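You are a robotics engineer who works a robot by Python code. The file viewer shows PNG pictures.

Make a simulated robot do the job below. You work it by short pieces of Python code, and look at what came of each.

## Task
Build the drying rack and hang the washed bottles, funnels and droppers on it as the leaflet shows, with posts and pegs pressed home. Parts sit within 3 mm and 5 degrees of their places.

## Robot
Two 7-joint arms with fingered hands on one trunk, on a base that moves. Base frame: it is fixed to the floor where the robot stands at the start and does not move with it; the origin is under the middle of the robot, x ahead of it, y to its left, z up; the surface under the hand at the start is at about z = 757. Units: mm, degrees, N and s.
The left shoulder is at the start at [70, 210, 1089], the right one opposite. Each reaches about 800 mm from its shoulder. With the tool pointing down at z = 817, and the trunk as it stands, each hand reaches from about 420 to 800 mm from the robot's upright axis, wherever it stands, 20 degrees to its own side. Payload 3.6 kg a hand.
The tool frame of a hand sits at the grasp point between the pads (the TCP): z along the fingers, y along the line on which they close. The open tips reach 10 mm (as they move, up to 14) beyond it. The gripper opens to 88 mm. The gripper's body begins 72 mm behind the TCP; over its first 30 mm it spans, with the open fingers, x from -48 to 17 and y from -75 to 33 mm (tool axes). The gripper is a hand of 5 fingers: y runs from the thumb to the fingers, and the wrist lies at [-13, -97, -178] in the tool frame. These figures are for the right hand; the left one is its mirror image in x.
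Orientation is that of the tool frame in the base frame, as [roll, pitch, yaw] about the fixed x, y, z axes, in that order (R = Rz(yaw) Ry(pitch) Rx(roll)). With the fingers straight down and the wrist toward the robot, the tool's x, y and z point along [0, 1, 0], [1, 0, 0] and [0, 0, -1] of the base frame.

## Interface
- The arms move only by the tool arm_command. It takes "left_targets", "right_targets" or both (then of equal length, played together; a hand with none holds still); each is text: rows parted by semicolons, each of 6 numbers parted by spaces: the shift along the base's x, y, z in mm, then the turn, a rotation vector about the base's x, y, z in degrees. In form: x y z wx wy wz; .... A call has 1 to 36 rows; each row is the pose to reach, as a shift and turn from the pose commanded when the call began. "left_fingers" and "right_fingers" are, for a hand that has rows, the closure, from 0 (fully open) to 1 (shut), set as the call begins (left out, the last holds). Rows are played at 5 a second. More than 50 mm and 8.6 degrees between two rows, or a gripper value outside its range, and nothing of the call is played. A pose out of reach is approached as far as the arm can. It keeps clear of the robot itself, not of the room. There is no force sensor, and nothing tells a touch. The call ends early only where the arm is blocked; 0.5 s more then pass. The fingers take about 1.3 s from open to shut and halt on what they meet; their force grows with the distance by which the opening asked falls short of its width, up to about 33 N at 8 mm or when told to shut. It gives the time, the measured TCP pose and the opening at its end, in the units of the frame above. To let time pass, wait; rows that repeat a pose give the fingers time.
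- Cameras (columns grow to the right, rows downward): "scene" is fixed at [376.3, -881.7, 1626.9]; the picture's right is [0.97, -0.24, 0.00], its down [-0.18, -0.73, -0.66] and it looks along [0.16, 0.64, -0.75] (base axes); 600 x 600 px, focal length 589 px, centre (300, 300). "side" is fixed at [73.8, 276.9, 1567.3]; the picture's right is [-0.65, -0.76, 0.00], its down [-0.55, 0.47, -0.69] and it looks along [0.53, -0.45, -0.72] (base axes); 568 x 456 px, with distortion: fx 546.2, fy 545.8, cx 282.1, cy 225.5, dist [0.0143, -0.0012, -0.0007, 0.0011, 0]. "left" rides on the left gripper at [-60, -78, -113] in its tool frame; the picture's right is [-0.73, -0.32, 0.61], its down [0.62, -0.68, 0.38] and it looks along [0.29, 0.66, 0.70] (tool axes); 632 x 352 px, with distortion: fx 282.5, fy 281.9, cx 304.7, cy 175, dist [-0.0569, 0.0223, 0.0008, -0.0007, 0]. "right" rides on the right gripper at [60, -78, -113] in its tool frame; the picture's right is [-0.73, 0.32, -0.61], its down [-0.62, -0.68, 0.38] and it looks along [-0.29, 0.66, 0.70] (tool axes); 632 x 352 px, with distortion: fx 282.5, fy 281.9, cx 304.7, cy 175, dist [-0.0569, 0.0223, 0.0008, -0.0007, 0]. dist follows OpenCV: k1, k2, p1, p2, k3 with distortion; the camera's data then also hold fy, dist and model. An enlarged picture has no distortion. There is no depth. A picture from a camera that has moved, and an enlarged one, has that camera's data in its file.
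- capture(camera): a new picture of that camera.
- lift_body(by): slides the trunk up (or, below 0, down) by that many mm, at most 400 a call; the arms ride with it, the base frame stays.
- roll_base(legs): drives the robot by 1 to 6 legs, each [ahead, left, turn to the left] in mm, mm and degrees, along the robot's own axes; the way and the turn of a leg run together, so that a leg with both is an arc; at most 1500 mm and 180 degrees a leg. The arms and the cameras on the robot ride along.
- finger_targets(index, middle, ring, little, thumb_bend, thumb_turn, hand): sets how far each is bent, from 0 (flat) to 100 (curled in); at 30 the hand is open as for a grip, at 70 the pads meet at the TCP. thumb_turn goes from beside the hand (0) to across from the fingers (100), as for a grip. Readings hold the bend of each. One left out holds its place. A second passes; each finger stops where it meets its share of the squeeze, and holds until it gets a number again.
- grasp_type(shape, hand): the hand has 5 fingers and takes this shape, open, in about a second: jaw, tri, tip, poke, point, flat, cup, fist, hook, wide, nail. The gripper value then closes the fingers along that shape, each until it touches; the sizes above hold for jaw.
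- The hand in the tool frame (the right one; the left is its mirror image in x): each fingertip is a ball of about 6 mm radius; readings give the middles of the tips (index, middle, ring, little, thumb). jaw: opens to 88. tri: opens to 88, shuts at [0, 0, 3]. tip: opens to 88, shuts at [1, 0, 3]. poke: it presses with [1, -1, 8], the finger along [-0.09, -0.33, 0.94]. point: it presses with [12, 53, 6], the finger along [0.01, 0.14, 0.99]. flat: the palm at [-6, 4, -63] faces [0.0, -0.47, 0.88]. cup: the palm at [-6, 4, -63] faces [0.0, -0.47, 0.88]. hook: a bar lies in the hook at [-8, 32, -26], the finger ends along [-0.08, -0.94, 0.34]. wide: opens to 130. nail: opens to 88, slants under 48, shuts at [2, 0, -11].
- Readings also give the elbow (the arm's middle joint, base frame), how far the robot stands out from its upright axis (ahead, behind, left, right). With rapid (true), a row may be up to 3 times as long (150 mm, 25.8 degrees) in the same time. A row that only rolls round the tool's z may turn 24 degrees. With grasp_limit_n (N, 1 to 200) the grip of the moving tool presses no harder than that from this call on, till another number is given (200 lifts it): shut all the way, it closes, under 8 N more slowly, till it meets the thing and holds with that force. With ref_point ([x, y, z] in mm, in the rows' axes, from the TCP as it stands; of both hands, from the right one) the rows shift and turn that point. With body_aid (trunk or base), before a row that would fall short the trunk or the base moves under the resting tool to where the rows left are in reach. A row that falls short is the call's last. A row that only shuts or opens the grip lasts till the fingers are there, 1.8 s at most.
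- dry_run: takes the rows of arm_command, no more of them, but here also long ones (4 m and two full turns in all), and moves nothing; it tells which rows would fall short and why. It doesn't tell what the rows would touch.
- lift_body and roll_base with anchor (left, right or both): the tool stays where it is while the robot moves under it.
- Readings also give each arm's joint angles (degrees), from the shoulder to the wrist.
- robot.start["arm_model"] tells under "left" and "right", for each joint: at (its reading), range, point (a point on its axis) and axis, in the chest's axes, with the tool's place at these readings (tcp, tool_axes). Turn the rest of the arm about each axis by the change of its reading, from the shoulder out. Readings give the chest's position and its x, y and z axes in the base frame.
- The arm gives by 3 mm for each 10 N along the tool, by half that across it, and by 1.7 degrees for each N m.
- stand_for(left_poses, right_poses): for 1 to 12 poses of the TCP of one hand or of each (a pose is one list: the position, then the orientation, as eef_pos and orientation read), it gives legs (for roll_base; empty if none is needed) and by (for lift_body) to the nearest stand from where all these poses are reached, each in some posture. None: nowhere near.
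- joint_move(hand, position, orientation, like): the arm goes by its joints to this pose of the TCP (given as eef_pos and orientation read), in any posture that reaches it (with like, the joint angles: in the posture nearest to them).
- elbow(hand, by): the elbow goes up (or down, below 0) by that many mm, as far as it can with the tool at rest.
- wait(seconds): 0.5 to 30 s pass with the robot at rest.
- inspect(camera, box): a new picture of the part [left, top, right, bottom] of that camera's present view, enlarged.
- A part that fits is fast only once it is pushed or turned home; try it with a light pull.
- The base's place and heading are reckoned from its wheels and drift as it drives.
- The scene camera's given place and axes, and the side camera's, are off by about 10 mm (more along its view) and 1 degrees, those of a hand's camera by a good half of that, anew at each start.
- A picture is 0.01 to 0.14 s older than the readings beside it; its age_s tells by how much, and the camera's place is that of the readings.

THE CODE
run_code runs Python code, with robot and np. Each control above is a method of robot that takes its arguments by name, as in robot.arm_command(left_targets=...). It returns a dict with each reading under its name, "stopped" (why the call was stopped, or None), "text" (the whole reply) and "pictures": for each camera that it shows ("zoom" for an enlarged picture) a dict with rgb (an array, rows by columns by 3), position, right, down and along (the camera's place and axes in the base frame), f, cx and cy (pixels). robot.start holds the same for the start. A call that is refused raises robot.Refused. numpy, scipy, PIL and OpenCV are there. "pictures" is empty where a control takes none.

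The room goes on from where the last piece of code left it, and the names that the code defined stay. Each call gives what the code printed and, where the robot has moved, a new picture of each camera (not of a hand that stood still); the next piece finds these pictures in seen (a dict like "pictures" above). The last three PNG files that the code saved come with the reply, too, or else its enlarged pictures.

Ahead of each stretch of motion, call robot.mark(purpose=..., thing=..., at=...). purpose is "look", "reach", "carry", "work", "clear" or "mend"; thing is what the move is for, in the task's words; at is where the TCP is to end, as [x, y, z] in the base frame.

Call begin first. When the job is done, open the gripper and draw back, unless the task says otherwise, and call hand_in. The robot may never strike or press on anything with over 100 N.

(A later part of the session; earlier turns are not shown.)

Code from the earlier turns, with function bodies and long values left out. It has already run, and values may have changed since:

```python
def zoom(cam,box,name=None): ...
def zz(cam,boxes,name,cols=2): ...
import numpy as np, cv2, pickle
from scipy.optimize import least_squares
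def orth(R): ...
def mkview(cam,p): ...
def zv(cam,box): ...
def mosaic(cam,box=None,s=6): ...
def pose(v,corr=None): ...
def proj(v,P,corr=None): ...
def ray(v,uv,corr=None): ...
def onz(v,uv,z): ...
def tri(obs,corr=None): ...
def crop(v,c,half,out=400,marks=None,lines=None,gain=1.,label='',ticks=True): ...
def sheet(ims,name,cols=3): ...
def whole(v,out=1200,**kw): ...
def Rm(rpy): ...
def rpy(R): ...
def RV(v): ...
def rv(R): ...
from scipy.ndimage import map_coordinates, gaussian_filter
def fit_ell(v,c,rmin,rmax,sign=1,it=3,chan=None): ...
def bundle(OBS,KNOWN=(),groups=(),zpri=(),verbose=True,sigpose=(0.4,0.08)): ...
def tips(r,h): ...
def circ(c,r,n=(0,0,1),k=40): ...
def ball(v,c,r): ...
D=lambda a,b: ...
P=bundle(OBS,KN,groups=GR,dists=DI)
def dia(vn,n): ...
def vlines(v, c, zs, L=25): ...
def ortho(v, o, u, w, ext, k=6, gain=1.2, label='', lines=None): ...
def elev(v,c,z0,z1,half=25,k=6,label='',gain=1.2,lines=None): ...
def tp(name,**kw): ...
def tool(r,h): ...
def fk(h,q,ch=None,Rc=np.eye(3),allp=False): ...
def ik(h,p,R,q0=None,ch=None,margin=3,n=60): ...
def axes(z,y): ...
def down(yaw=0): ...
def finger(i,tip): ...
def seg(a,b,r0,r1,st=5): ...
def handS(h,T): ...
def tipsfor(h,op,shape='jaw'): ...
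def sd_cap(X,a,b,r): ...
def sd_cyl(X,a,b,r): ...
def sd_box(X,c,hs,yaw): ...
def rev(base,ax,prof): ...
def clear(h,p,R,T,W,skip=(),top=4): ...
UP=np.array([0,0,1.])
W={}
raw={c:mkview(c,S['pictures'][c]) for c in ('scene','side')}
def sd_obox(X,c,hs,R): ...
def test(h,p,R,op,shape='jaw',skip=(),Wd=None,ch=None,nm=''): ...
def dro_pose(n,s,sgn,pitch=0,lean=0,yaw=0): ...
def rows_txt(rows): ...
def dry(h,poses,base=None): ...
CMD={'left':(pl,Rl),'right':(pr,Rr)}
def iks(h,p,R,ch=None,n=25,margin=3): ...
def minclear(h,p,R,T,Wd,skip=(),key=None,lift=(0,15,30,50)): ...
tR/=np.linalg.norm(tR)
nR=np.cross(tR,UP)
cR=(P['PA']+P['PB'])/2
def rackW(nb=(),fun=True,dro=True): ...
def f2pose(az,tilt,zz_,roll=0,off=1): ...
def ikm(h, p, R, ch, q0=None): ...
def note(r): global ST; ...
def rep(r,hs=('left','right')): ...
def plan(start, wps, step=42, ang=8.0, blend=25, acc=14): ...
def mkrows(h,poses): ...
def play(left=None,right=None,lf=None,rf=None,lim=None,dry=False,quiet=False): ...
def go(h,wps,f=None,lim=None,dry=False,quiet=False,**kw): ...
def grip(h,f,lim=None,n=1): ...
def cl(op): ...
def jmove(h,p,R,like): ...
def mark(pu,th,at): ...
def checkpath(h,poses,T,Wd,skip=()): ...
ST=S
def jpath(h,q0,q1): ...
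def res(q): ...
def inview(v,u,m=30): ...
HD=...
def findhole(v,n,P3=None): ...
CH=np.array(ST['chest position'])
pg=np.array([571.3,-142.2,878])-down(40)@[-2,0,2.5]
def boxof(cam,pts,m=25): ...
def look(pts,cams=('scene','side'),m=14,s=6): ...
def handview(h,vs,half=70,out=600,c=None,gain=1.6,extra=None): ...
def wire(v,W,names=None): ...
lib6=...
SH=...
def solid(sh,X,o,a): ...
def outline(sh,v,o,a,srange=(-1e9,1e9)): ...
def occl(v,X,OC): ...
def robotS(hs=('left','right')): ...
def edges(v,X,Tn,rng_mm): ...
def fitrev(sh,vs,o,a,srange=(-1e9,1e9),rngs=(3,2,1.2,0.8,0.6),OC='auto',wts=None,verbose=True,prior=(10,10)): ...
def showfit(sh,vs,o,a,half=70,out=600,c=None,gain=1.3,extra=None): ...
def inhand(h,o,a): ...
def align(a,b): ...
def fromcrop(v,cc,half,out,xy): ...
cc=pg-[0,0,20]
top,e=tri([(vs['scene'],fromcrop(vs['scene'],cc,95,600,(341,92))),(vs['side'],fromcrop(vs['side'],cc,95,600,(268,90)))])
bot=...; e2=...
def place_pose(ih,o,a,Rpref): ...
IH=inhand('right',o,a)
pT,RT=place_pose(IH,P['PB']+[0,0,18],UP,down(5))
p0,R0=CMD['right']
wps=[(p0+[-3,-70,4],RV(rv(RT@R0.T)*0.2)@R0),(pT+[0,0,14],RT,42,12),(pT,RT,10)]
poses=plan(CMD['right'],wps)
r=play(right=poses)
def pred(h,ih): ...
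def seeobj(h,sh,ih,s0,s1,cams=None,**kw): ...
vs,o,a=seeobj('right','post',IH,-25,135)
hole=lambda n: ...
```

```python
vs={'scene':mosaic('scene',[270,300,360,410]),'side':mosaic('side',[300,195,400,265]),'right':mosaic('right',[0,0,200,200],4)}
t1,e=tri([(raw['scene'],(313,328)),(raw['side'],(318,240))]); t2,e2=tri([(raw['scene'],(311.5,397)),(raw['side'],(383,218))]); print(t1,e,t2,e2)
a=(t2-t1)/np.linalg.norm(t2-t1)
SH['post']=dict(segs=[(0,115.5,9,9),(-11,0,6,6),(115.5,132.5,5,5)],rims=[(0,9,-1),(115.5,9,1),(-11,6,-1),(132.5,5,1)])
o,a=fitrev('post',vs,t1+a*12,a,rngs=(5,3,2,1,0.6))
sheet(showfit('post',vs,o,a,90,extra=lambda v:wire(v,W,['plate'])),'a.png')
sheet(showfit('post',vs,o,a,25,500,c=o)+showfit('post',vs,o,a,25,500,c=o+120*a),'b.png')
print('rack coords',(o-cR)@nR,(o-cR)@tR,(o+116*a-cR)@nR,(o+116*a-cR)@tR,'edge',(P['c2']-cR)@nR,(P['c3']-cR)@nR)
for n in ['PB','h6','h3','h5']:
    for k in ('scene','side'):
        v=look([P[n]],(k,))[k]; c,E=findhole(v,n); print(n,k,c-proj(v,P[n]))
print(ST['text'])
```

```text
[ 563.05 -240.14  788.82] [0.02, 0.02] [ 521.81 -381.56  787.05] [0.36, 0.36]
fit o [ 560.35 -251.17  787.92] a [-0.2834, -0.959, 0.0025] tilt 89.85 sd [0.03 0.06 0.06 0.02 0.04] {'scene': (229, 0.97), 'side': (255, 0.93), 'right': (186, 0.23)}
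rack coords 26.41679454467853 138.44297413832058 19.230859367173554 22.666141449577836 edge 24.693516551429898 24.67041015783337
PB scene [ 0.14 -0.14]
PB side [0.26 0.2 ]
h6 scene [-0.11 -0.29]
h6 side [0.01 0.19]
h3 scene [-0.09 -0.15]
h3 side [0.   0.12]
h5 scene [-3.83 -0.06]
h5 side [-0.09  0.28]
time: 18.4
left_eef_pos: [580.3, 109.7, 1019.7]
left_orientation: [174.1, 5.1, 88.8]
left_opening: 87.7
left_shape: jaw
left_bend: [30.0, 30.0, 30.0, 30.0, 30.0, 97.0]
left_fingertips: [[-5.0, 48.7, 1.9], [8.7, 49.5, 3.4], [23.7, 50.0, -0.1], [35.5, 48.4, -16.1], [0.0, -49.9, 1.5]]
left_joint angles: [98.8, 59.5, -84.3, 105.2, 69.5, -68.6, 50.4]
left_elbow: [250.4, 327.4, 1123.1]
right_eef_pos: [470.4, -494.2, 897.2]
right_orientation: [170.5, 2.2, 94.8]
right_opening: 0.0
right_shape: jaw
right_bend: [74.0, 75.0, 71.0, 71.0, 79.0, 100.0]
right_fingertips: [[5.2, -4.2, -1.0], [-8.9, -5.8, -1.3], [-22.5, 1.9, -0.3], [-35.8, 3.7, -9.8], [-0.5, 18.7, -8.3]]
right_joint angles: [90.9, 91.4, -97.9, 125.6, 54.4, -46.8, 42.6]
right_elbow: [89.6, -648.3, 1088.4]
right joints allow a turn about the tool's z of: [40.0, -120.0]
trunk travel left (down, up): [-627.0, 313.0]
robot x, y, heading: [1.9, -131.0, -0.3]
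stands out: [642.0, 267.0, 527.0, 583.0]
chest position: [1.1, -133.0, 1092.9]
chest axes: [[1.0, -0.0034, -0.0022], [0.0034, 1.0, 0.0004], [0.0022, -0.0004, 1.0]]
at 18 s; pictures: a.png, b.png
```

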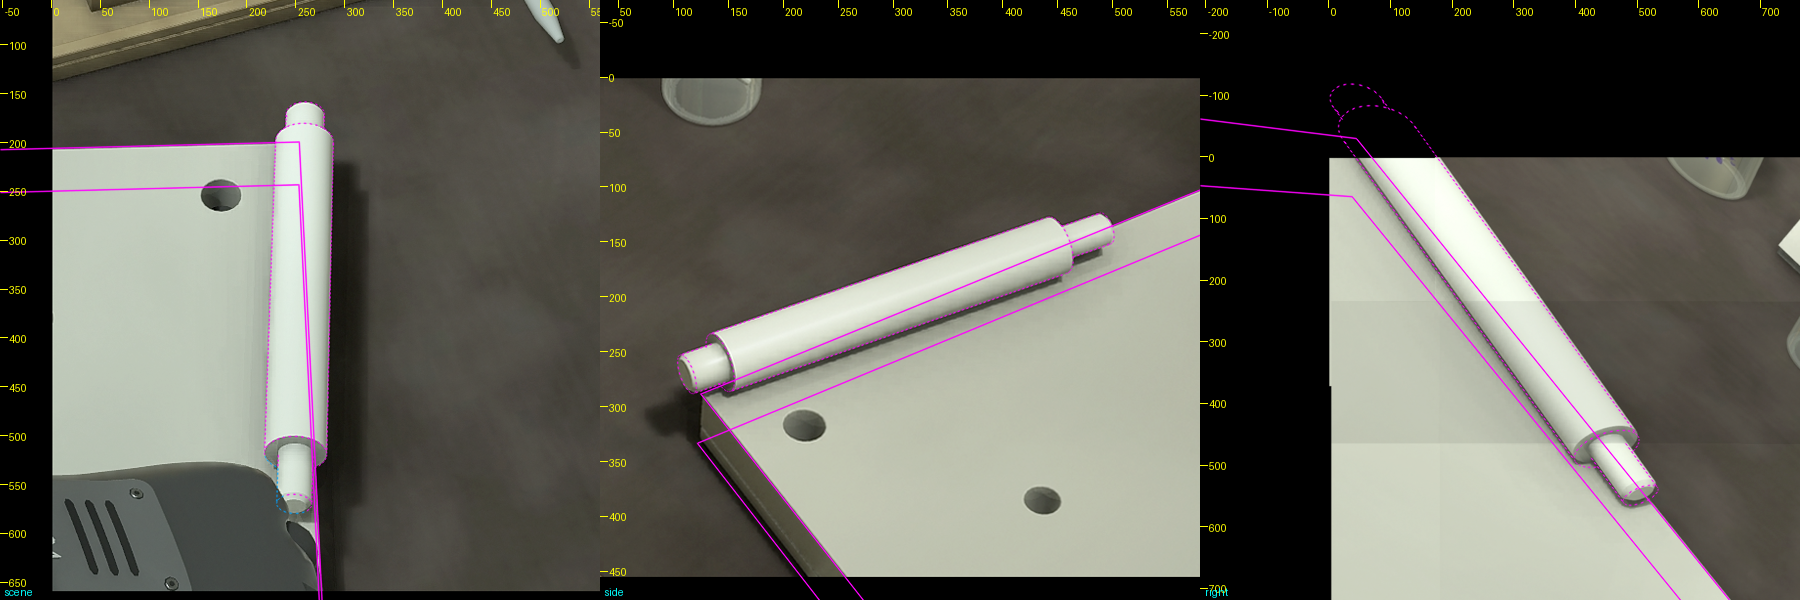

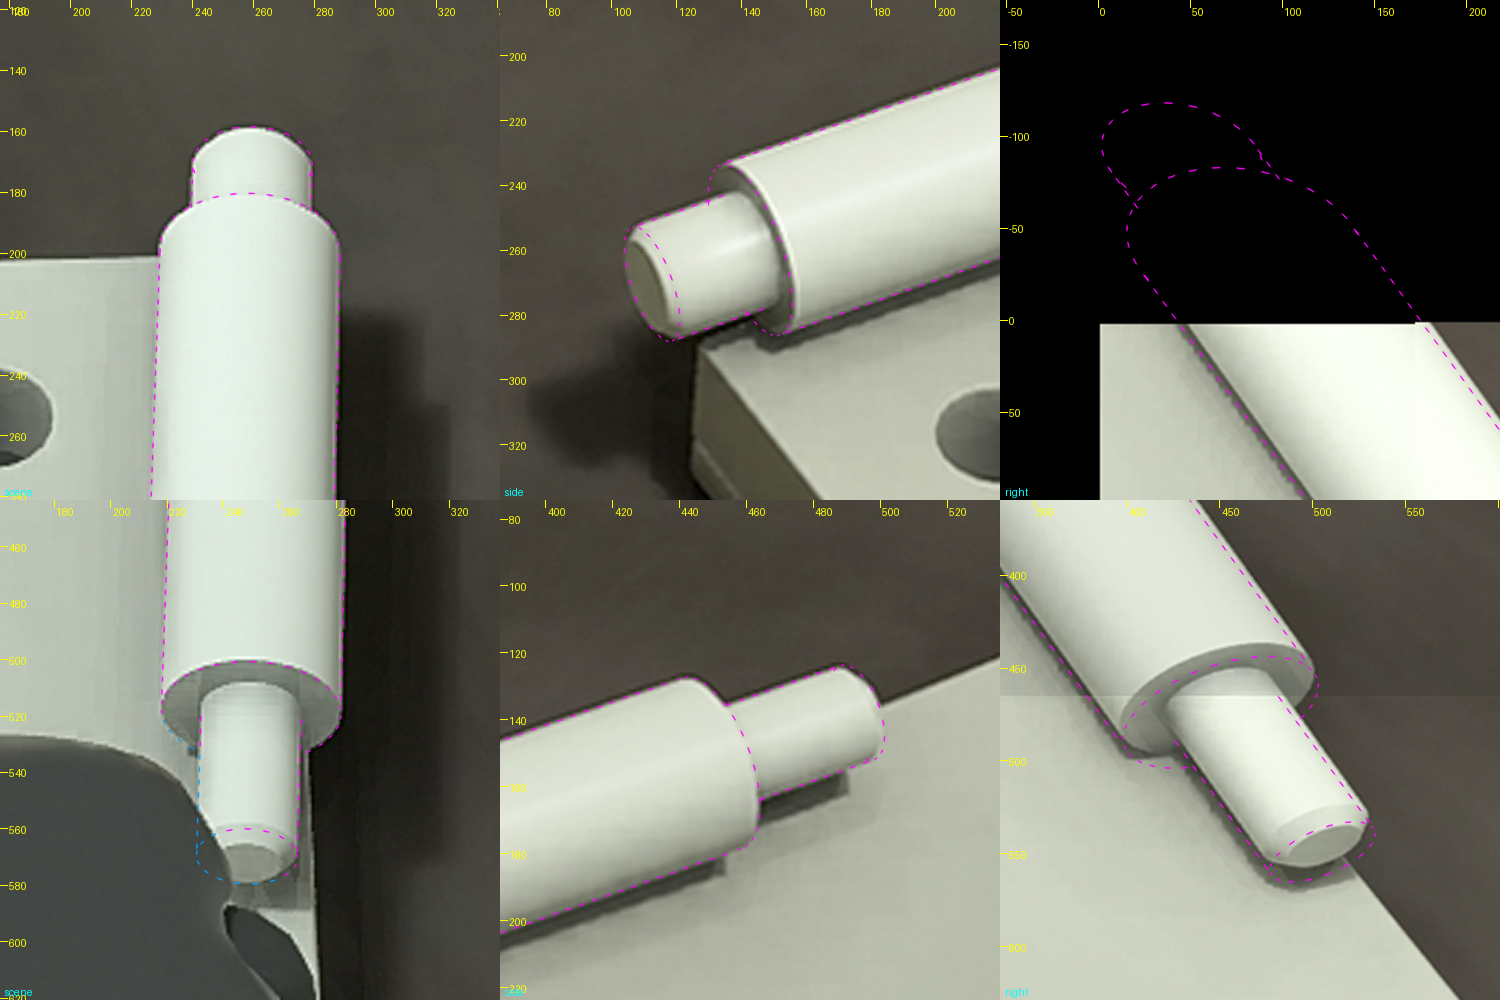

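```python
oP,aP=o.copy(),a.copy(); aP[2]=0; aP/=np.linalg.norm(aP)
th=np.radians(8); yv=np.cross(UP,aP); yv*=np.sign(yv[0]); Rg=axes(-UP*np.cos(th)-aP*np.sin(th),yv); print(Rg)
gc=oP+aP*96-UP*0.5
pg=gc-Rg@[0,0,3]
mark('mend','fallen post',pg)
r=robot.grasp_type(shape='tri',hand='right'); note(r); print(r['right_fingertips'],r['right_bend'])
poses=plan(CMD['right'],[(pg+[0,0,45],Rg,42,25),(pg+[0,0,14],Rg,14)])
print(checkpath('right',poses,ST['right_fingertips'],W,['pb'])); play(right=poses,dry=True)
r=play(right=poses,rf=cl(32)); print(r['right_fingertips'],r['right_bend'])
vs=look([oP-12*aP,oP+135*aP,pg+[0,0,80]],('scene','side','right'))
o,a=fitrev('post',vs,oP,aP)
print('post in hand',inhand('right',o+96*a,a))
sheet(handview('right',vs,60,c=pg+[0,0,20]),'a.png')
```

```text
[[ 0.28  0.96  0.04]
 [ 0.95 -0.28  0.13]
 [ 0.14 -0.   -0.99]]
[[8.7, 47.1, 2.9], [-8.8, 45.4, 4.3], [-21.0, -6.9, -44.3], [-30.0, -9.0, -49.1], [-1.0, -45.7, 3.2]] [33.0, 33.0, 93.0, 94.0, 21.0, 99.0]
((16.1, 'plate', 'thumbtip'), 8)
9 rows; ['every row is in reach']
t=21.8 stopped: None []
  right [ 533.8 -342.4  803.3] [179.9  -7.8  73.5] err [ 0.77  1.24 -1.09] [-0.22 -0.04 -0.05] open 30.5 q [83, 55, -102, 114, 40, -64, 94] elb [266, -578, 1062]
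[[7.9, 21.7, 4.4], [-7.2, 22.1, 3.9], [-20.5, -6.5, -45.6], [-29.7, -7.3, -51.8], [-0.3, -21.5, 3.6]] [55.0, 56.0, 95.0, 96.0, 56.0, 100.0]
fit o [ 560.29 -251.22  787.98] a [-0.2836, -0.9589, 0.0041] tilt 89.76 sd [0.05 0.06 0.07 0.03 0.05] {'scene': (114, 0.88), 'side': (207, 0.92), 'right': (89, 0.74)}
post in hand (array([-3.06, -0.48, 14.64]), array([-0.99,  0.  , -0.14]))
at 22 s; pictures: scene, right, side, a.png
```

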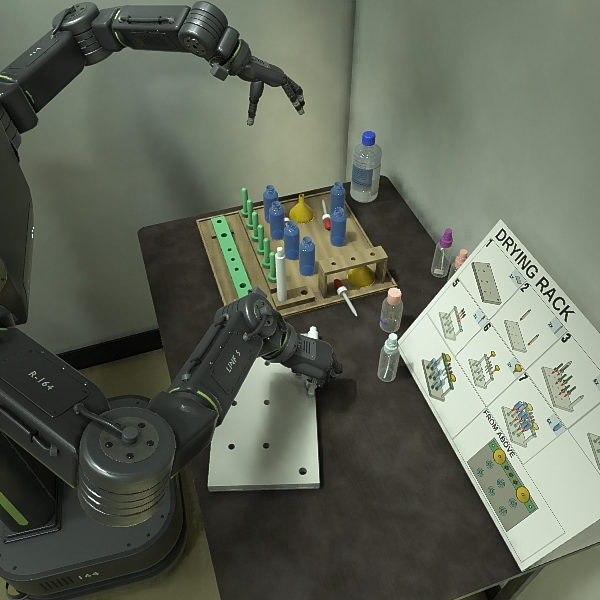

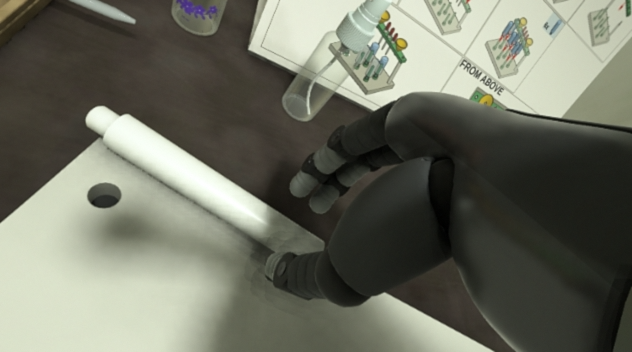

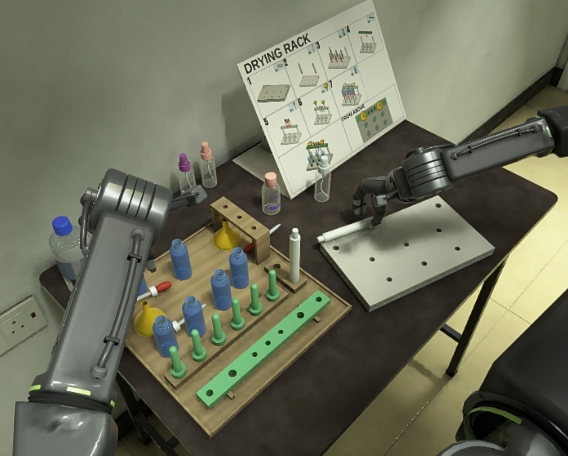

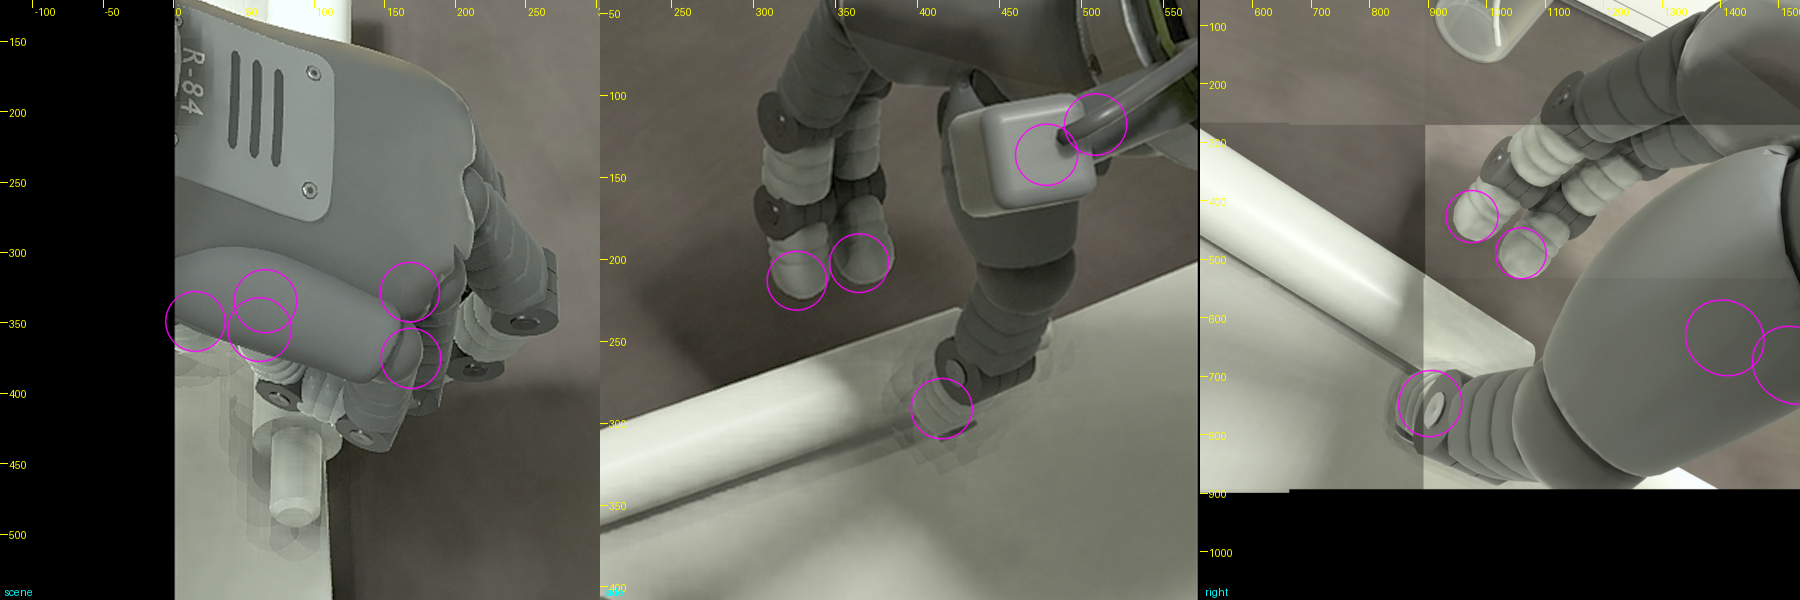

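```python
p0,R0=CMD['right']; p1=p0+R0@[-1.5,-0.5,11.3]
r=go('right',[(p1,R0,8)])
r=grip('right',1,lim=10); print(r['right_fingertips'],r['right_bend'])
r=go('right',[(p1+[-6,0,25],R0,12)]); print(r['right_fingertips'])
IH=(np.array([96*.99,0,3.3+96*.14]),np.array([-.99,0,-.14]))
vs,o,a=seeobj('right','post',IH,-15,135,rngs=(5,3,2,1,0.6)); IH=inhand('right',o,a); print(IH,IH[0]+96*IH[1])
sheet(showfit('post',vs,o,a,85),'a.png')
```

```text
t=23.0 stopped: None []
  right [ 532.9 -342.9  792.3] [-180.    -7.8   73.5] err [ 0.33  0.51 -0.69] [-0.19  0.06 -0.04] open 30.5 q [81, 55, -103, 113, 38, -63, 94] elb [264, -578, 1054]
t=24.2 stopped: None []
  right [ 532.9 -343.1  792.1] [180.   -7.7  73.4] err [ 0.33  0.31 -0.89] [-0.29  0.09 -0.14] open 12.6 q [81, 55, -103, 113, 38, -63, 94] elb [265, -579, 1056]
[[7.8, 11.6, 3.9], [-7.1, 12.3, 3.4], [-21.3, -5.1, -47.9], [-31.3, -7.0, -52.6], [-0.3, -13.6, 1.6]] [64.0, 65.0, 96.0, 97.0, 63.0, 100.0]
t=25.3 stopped: None []
  right [ 527.8 -342.5  816.6] [180.   -7.8  73.5] err [ 1.23  0.91 -1.39] [-0.19  0.06 -0.04] open 12.0 q [86, 56, -103, 116, 42, -65, 94] elb [260, -582, 1069]
[[7.2, 11.1, 3.5], [-7.1, 12.3, 3.4], [-20.9, -5.0, -53.6], [-30.8, -4.6, -58.6], [-0.3, -13.6, 1.6]]
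fit o [ 550.82 -243.9   821.2 ] a [-0.233, -0.9653, -0.118] tilt 83.22 sd [0.09 0.1  0.12 0.05 0.09] {'scene': (53, 0.83), 'side': (94, 0.68), 'right': (45, 0.82)}
 moved in hand [-4.37  6.14  8.29] 7.68
(array([100.77,  -5.93,   9.16]), array([-1.  ,  0.05, -0.02])) [ 4.91 -1.06  7.47]
at 26 s; pictures: scene, right, side, a.png
```

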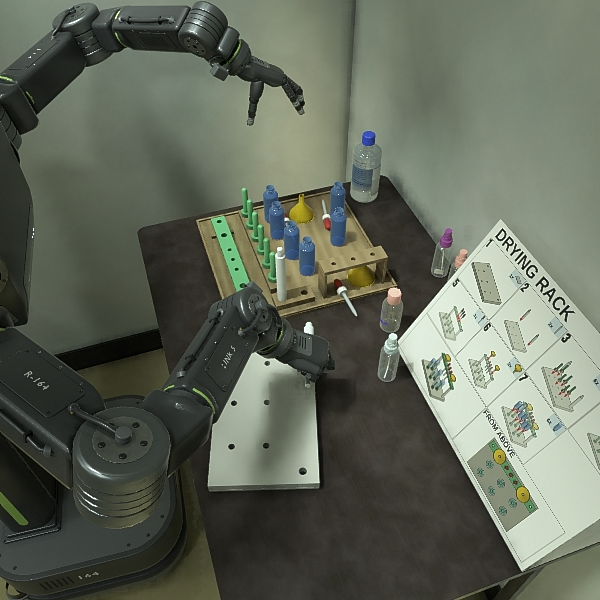

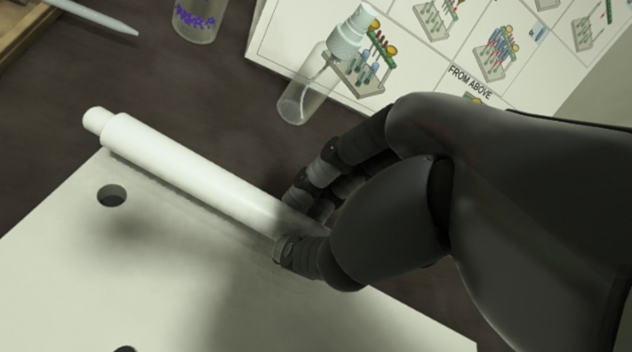

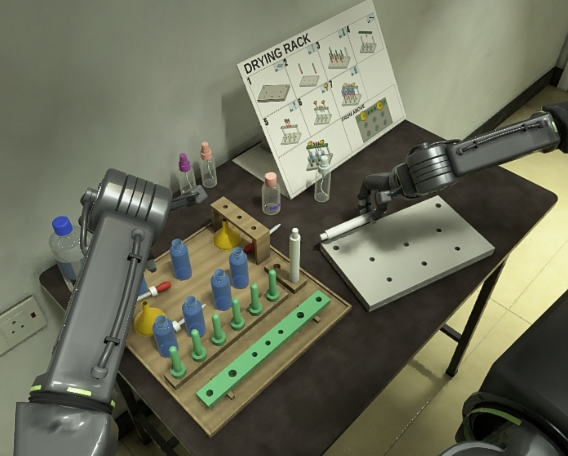

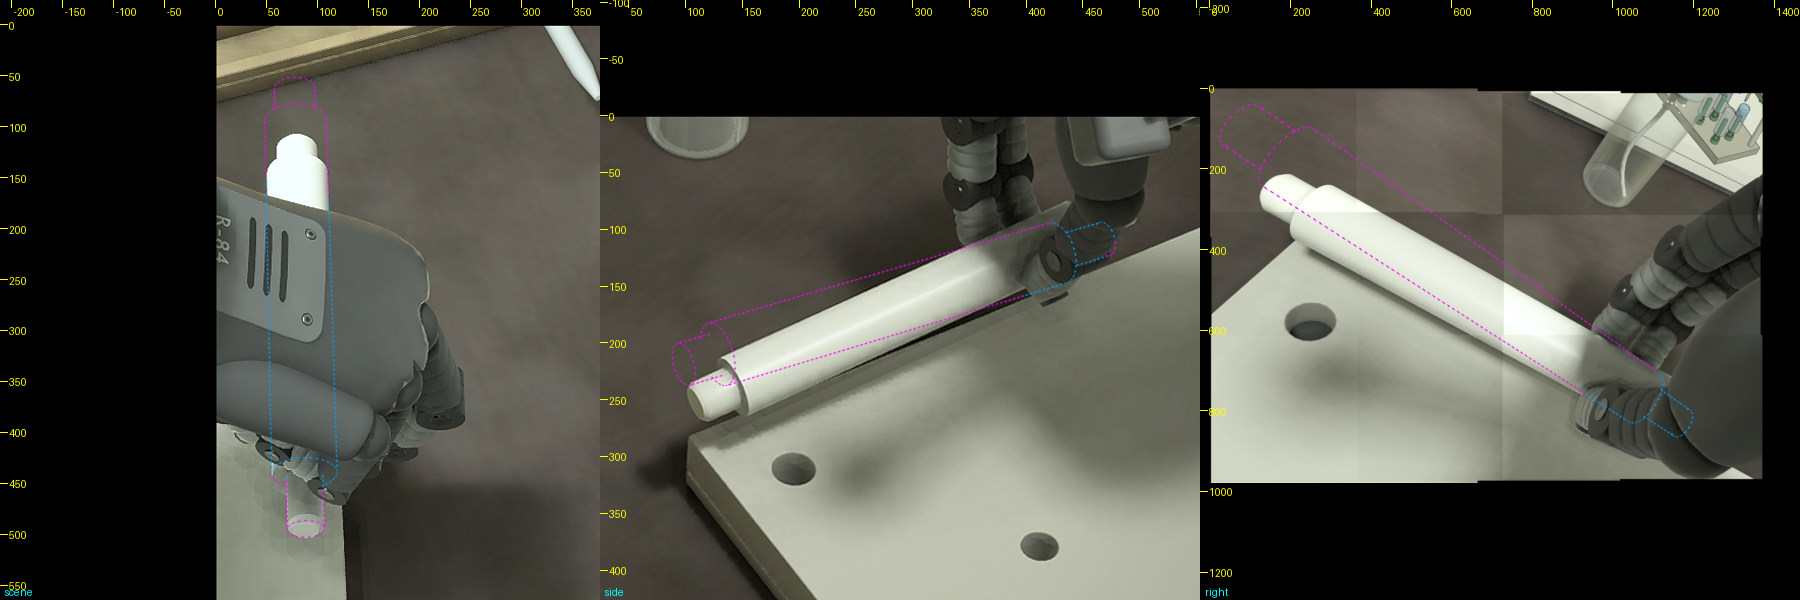

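```python
def score(sh,vs,o,a,OC,rg=1.0,tol=0.35):
    sh=SH[sh] if isinstance(sh,str) else sh; g=0;t=0
    for k,v in vs.items():
        X,Tn=outline(sh,v,o,a); m=~occl(v,X,OC); X,Tn=X[m],Tn[m]
        if len(X)==0: continue
        e,n,sc,ok=edges(v,X,Tn,rg); d=np.abs(((proj(v,X)-e)*n).sum(1))/sc; g+=np.sum(ok&(d<(tol if v['cam'] in raw else 2.5*tol))); t+=len(X)
    return g/max(t,1)
def fitsearch(sh,vs,o,a,sg,angs=(0,6,12),good=0.62,**kw):
    OC=robotS(); best=None; g=o+a*sg
    b1=np.cross(a,[1,0,0] if abs(a[0])<.9 else [0,1,0]); b1/=np.linalg.norm(b1); b2=np.cross(a,b1)
    for an in angs:
        for t in ([0] if an==0 else np.arange(0,360,60)):
            aa=RV(an*(b1*np.cos(np.radians(t))+b2*np.sin(np.radians(t))))@a
            oo,aa=fitrev(sh,vs,g-aa*sg,aa,rngs=(6,4,2.5,1.5,0.8),OC=OC,verbose=False,**kw); s=score(sh,vs,oo,aa,OC)
            if best is None or s>best[0]: best=(s,oo,aa)
        if best[0]>good: break
    # slide along the axis
    s,oo,aa=best
    for d in(-6,-3,3,6):
        o2,a2=fitrev(sh,vs,oo+aa*d,aa,rngs=(2,1,0.8),OC=OC,verbose=False,**kw); s2=score(sh,vs,o2,a2,OC)
        if s2>best[0]+0.01: best=(s2,o2,a2)
    o2,a2=fitrev(sh,vs,best[1],best[2],rngs=(0.8,0.6),OC=OC,**kw); print(' score %.2f'%score(sh,vs,o2,a2,OC)); return o2,a2
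IH=(np.array([96*.99,0,3.3+96*.14]),np.array([-.99,0,-.14]))
o,a=fitsearch('post',vs,*pred('right',IH),96); IH=inhand('right',o,a); print(IH,IH[0]+96*IH[1])
sheet(showfit('post',vs,o,a,85),'a.png')
r=robot.capture(camera='right'); print(r['text'][:300])
```

```text
fit o [ 549.84 -250.02  804.18] a [-0.2393, -0.9668, 0.0892] tilt 84.88 sd [0.05 0.07 0.09 0.04 0.07] {'scene': (77, 0.73), 'side': (199, 0.93), 'right': (116, 0.74)}
 score 0.80
(array([92.37, -5.14, 25.19]), array([-0.97,  0.05, -0.22])) [-1.1  -0.81  3.74]
taken
at 26 s; pictures: a.png
```

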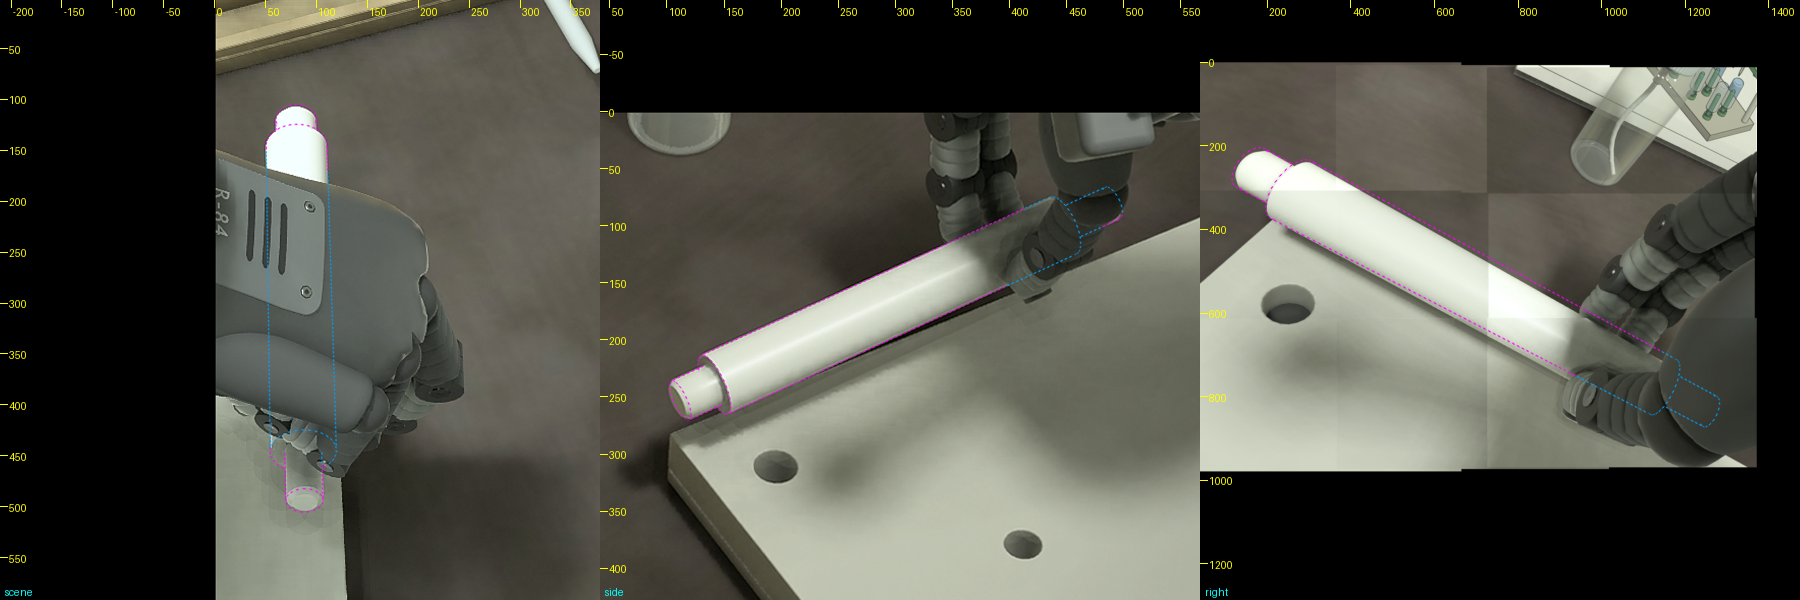

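```python
def slerp(A,B,u): return RV(rv(B@A.T)*u)@A
def objlow(poses,ih,ss,r): return min((p+R@(ih[0]+s*ih[1]))[2]-r for p,R in poses for s in ss)
p0,R0=CMD['right']
W.pop('pb',None)
for psi in (-50,-30,-10):
    ps=np.radians(psi); Rp=axes([np.cos(ps),np.sin(ps),-0.2],[-np.sin(ps),np.cos(ps),0])
    pT,RT=place_pose(IH,P['PB']+[0,0,18],UP,Rp)
    wps=[(p0+[-8,-25,45],slerp(R0,RT,0.17)),(pT+[0,0,18],RT,42,12),(pT,RT,10)]
    poses=plan(CMD['right'],wps,ang=7)
    print(psi,np.linalg.norm(rv(RT@R0.T)),checkpath('right',poses,ST['right_fingertips'],W),objlow(poses,IH,[-12],0),ikm('right',pT,RT,CH,ST['right_joint angles']))
    play(right=poses,dry=True)
```

```text
-50 97.95795444978762 ((33.1, 'plate', 'middletip'), 0) 784.9079789170356 (np.float64(8.172094534214978), array([  89.78,   82.68, -125.59,  135.83,  -26.79,  -69.19,   32.4 ]), 4)
19 rows; ['every row is in reach']
-30 107.93710274383487 ((32.9, 'plate', 'middletip'), 0) 784.9079789170356 (np.float64(-27.497466428105696), array([ 143.73,   64.65, -194.03,  131.28,  -50.2 ,  -60.73,   66.39]), 3)
20 rows; ['every row is in reach']
-10 119.7021260368833 ((32.4, 'plate', 'middletip'), 0) 784.9079789170356 (np.float64(23.555755528883225), array([ 55.65,  98.92, -89.96, 120.44,  69.57,  22.96, -74.48]), 4)
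22 rows; ['every row is in reach']
at 26 s; pictures: scene, side
```

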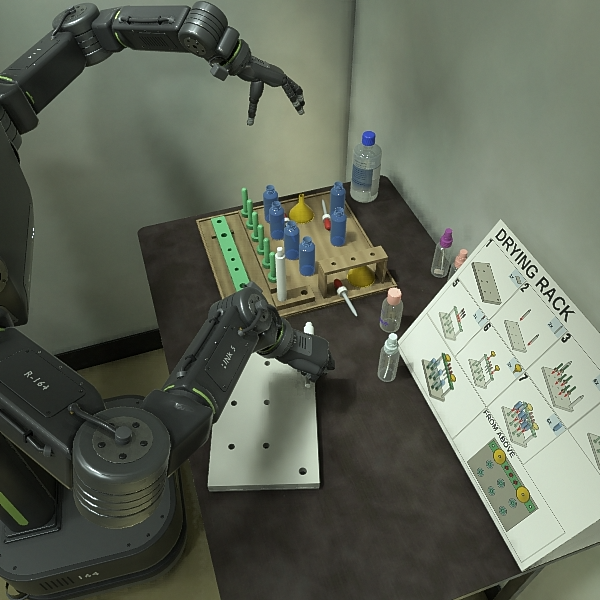

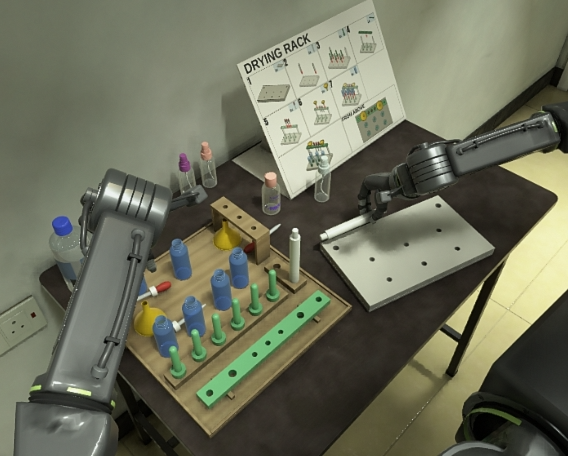

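```python
ps=np.radians(-40); Rp=axes([np.cos(ps),np.sin(ps),-0.2],[-np.sin(ps),np.cos(ps),0])
pT,RT=place_pose(IH,P['PB']+[0,0,19],UP,Rp)
poses=plan(CMD['right'],[(p0+[-8,-25,45],slerp(R0,RT,0.17)),(pT+[0,0,18],RT,42,12),(pT,RT,10)],ang=7)
mark('carry','post',pT-[0,0,19])
r=play(right=poses); print(r['right_fingertips'])
def seeobj(h,sh,ih,s0,s1,sg,cams=None,**kw):
    o,a=pred(h,ih); vs=look([o+a*s0,o+a*s1],cams or ('scene','side',h),m=20)
    o2,a2=fitsearch(sh,vs,o,a,sg,**kw); print(' moved in hand',o2+a2*sg-o-a*sg,np.degrees(np.arccos(min(1,a@a2))).round(2)); return vs,o2,a2
vs,o,a=seeobj('right','post',IH,-25,135,96)
print('tip-hole',o-12*a-P['PB'])
sheet(showfit('post',vs,o,a,85,extra=hole('PB')),'a.png'); sheet(showfit('post',vs,o,a,22,c=o-8*a,extra=hole('PB')),'b.png')
```

```text
t=30.5 stopped: None []
  right [ 472.8 -498.3  892.9] [168.3  76.7 128.5] err [-0.49  0.63 -0.81] [ 0.14  0.03 -0.06] open 11.1 q [87, 89, -123, 135, -35, -53, 34] elb [96, -654, 1074]
[[6.6, 10.3, 3.9], [-7.7, 11.7, 2.5], [-21.0, -4.1, -54.0], [-30.8, -4.6, -58.6], [0.0, -13.7, 3.7]]
fit o [ 481.99 -506.56  797.51] a [-0.0585, 0.0266, 0.9979] tilt 3.68 sd [0.03 0.05 0.1  0.02 0.04] {'scene': (212, 0.97), 'side': (116, 0.91), 'right': (161, 0.93)}
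 score 0.91
 moved in hand [ 1.12 -2.58  0.22] 3.77
tip-hole [ 6.95 -4.82  6.62]
at 31 s; pictures: scene, right, side, a.png, b.png
```

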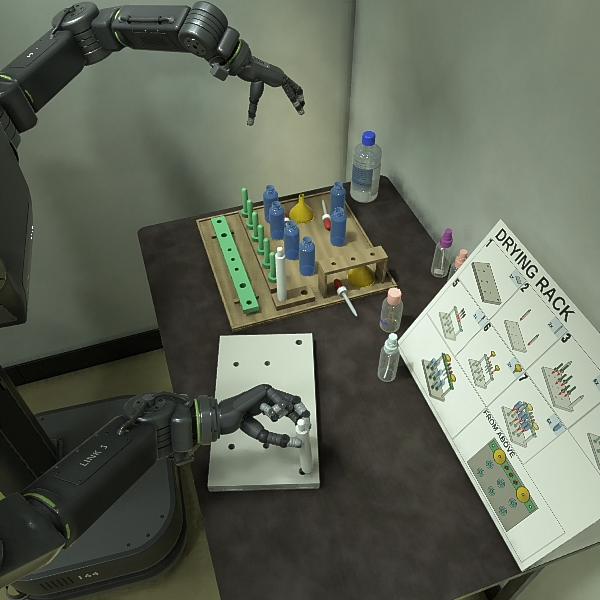

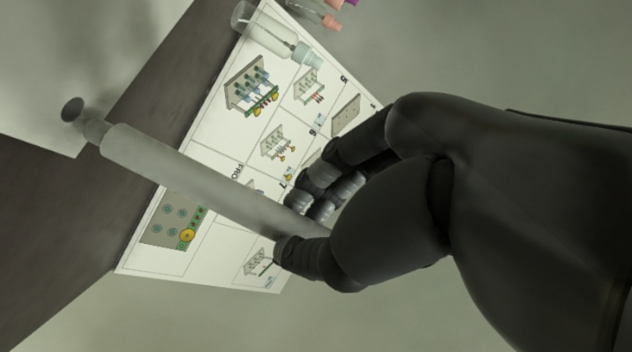

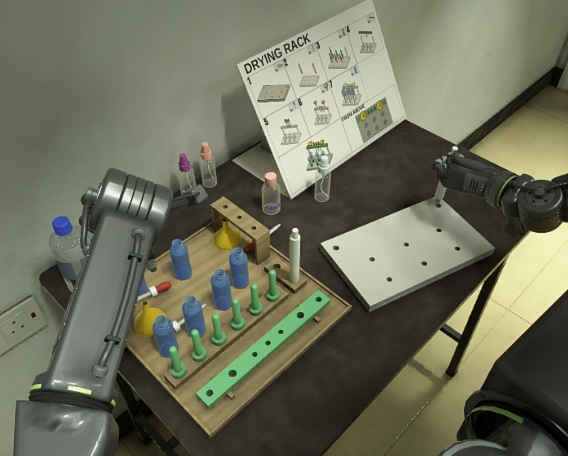

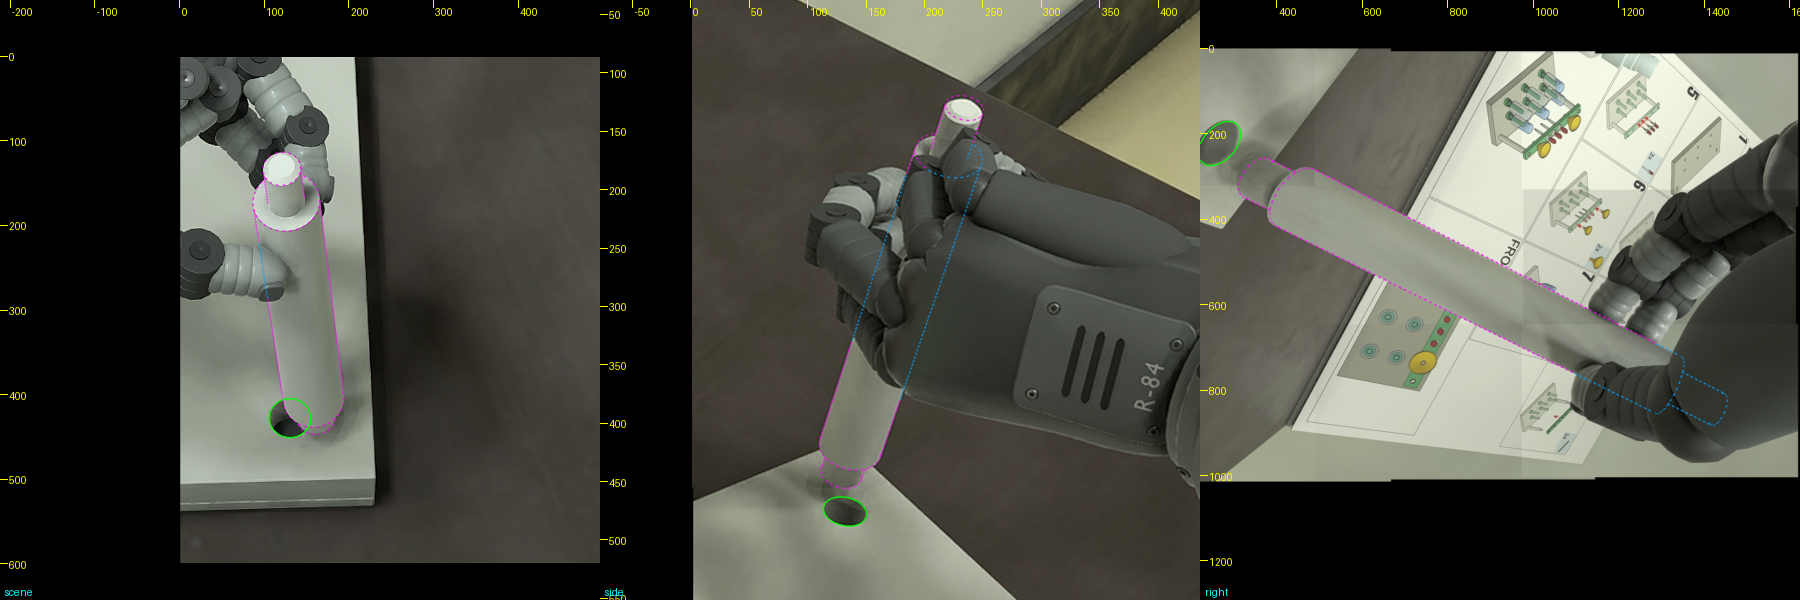

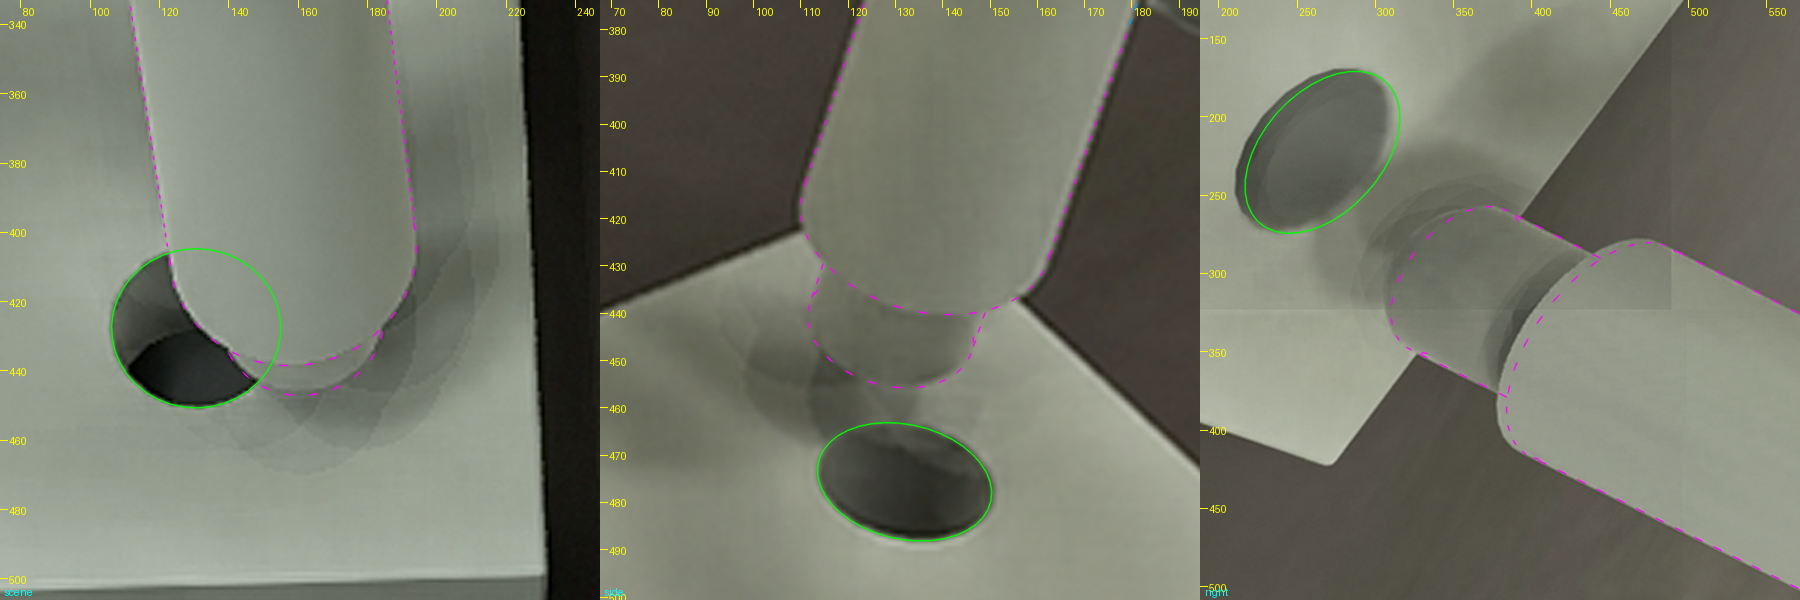

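```python
def corr_pose(h,o,a,ot,at):
    # commanded pose that takes the object from (o,a) to (ot,at)
    A=align(a,np.array(at,float)); p,R=tool(ST,h); pc,Rc=CMD[h]
    return pc+(np.array(ot)+A@(p-o)-p),A@Rc
vs=look([o-20*a,o+135*a],('scene','side','right'),m=20); o2,a2=fitrev('post',vs,o,a); print('crept',o2-o); o,a=o2,a2
IH=inhand('right',o,a)
pT,RT=corr_pose('right',o,a,P['PB']+[0,0,14.5],UP)
r=go('right',[(pT,RT,10)]); print(r['right_fingertips'])
vs,o,a=seeobj('right','post',IH,-25,135,96)
print('tip-hole',o-12*a-P['PB'])
sheet(showfit('post',vs,o,a,22,c=o-8*a,extra=hole('PB')),'b.png')
```

```text
fit o [ 482.02 -506.66  797.11] a [-0.0586, 0.0285, 0.9979] tilt 3.73 sd [0.03 0.05 0.09 0.02 0.04] {'scene': (213, 0.92), 'side': (122, 0.84), 'right': (170, 0.92)}
crept [ 0.03 -0.1  -0.4 ]
t=31.6 stopped: None []
  right [ 474.7 -496.9  889.8] [174.3  73.6 134.3] err [ 2.05  0.17 -0.78] [-0.19 -0.13 -0.07] open 10.9 q [88, 90, -122, 135, -29, -51, 32] elb [91, -651, 1077]
[[6.6, 10.3, 3.9], [-6.6, 11.9, 2.9], [-21.0, -4.1, -54.0], [-30.8, -4.6, -58.6], [0.0, -13.7, 3.7]]
fit o [ 475.12 -502.42  791.96] a [0.0152, -0.0021, 0.9999] tilt 0.88 sd [0.03 0.05 0.07 0.03 0.04] {'scene': (216, 0.94), 'side': (100, 0.5), 'right': (169, 0.96)}
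 score 0.81
 moved in hand [-1.71 -0.1  -1.53] 1.12
tip-hole [-0.8  -0.34  1.05]
at 32 s; pictures: scene, right, side, b.png
```

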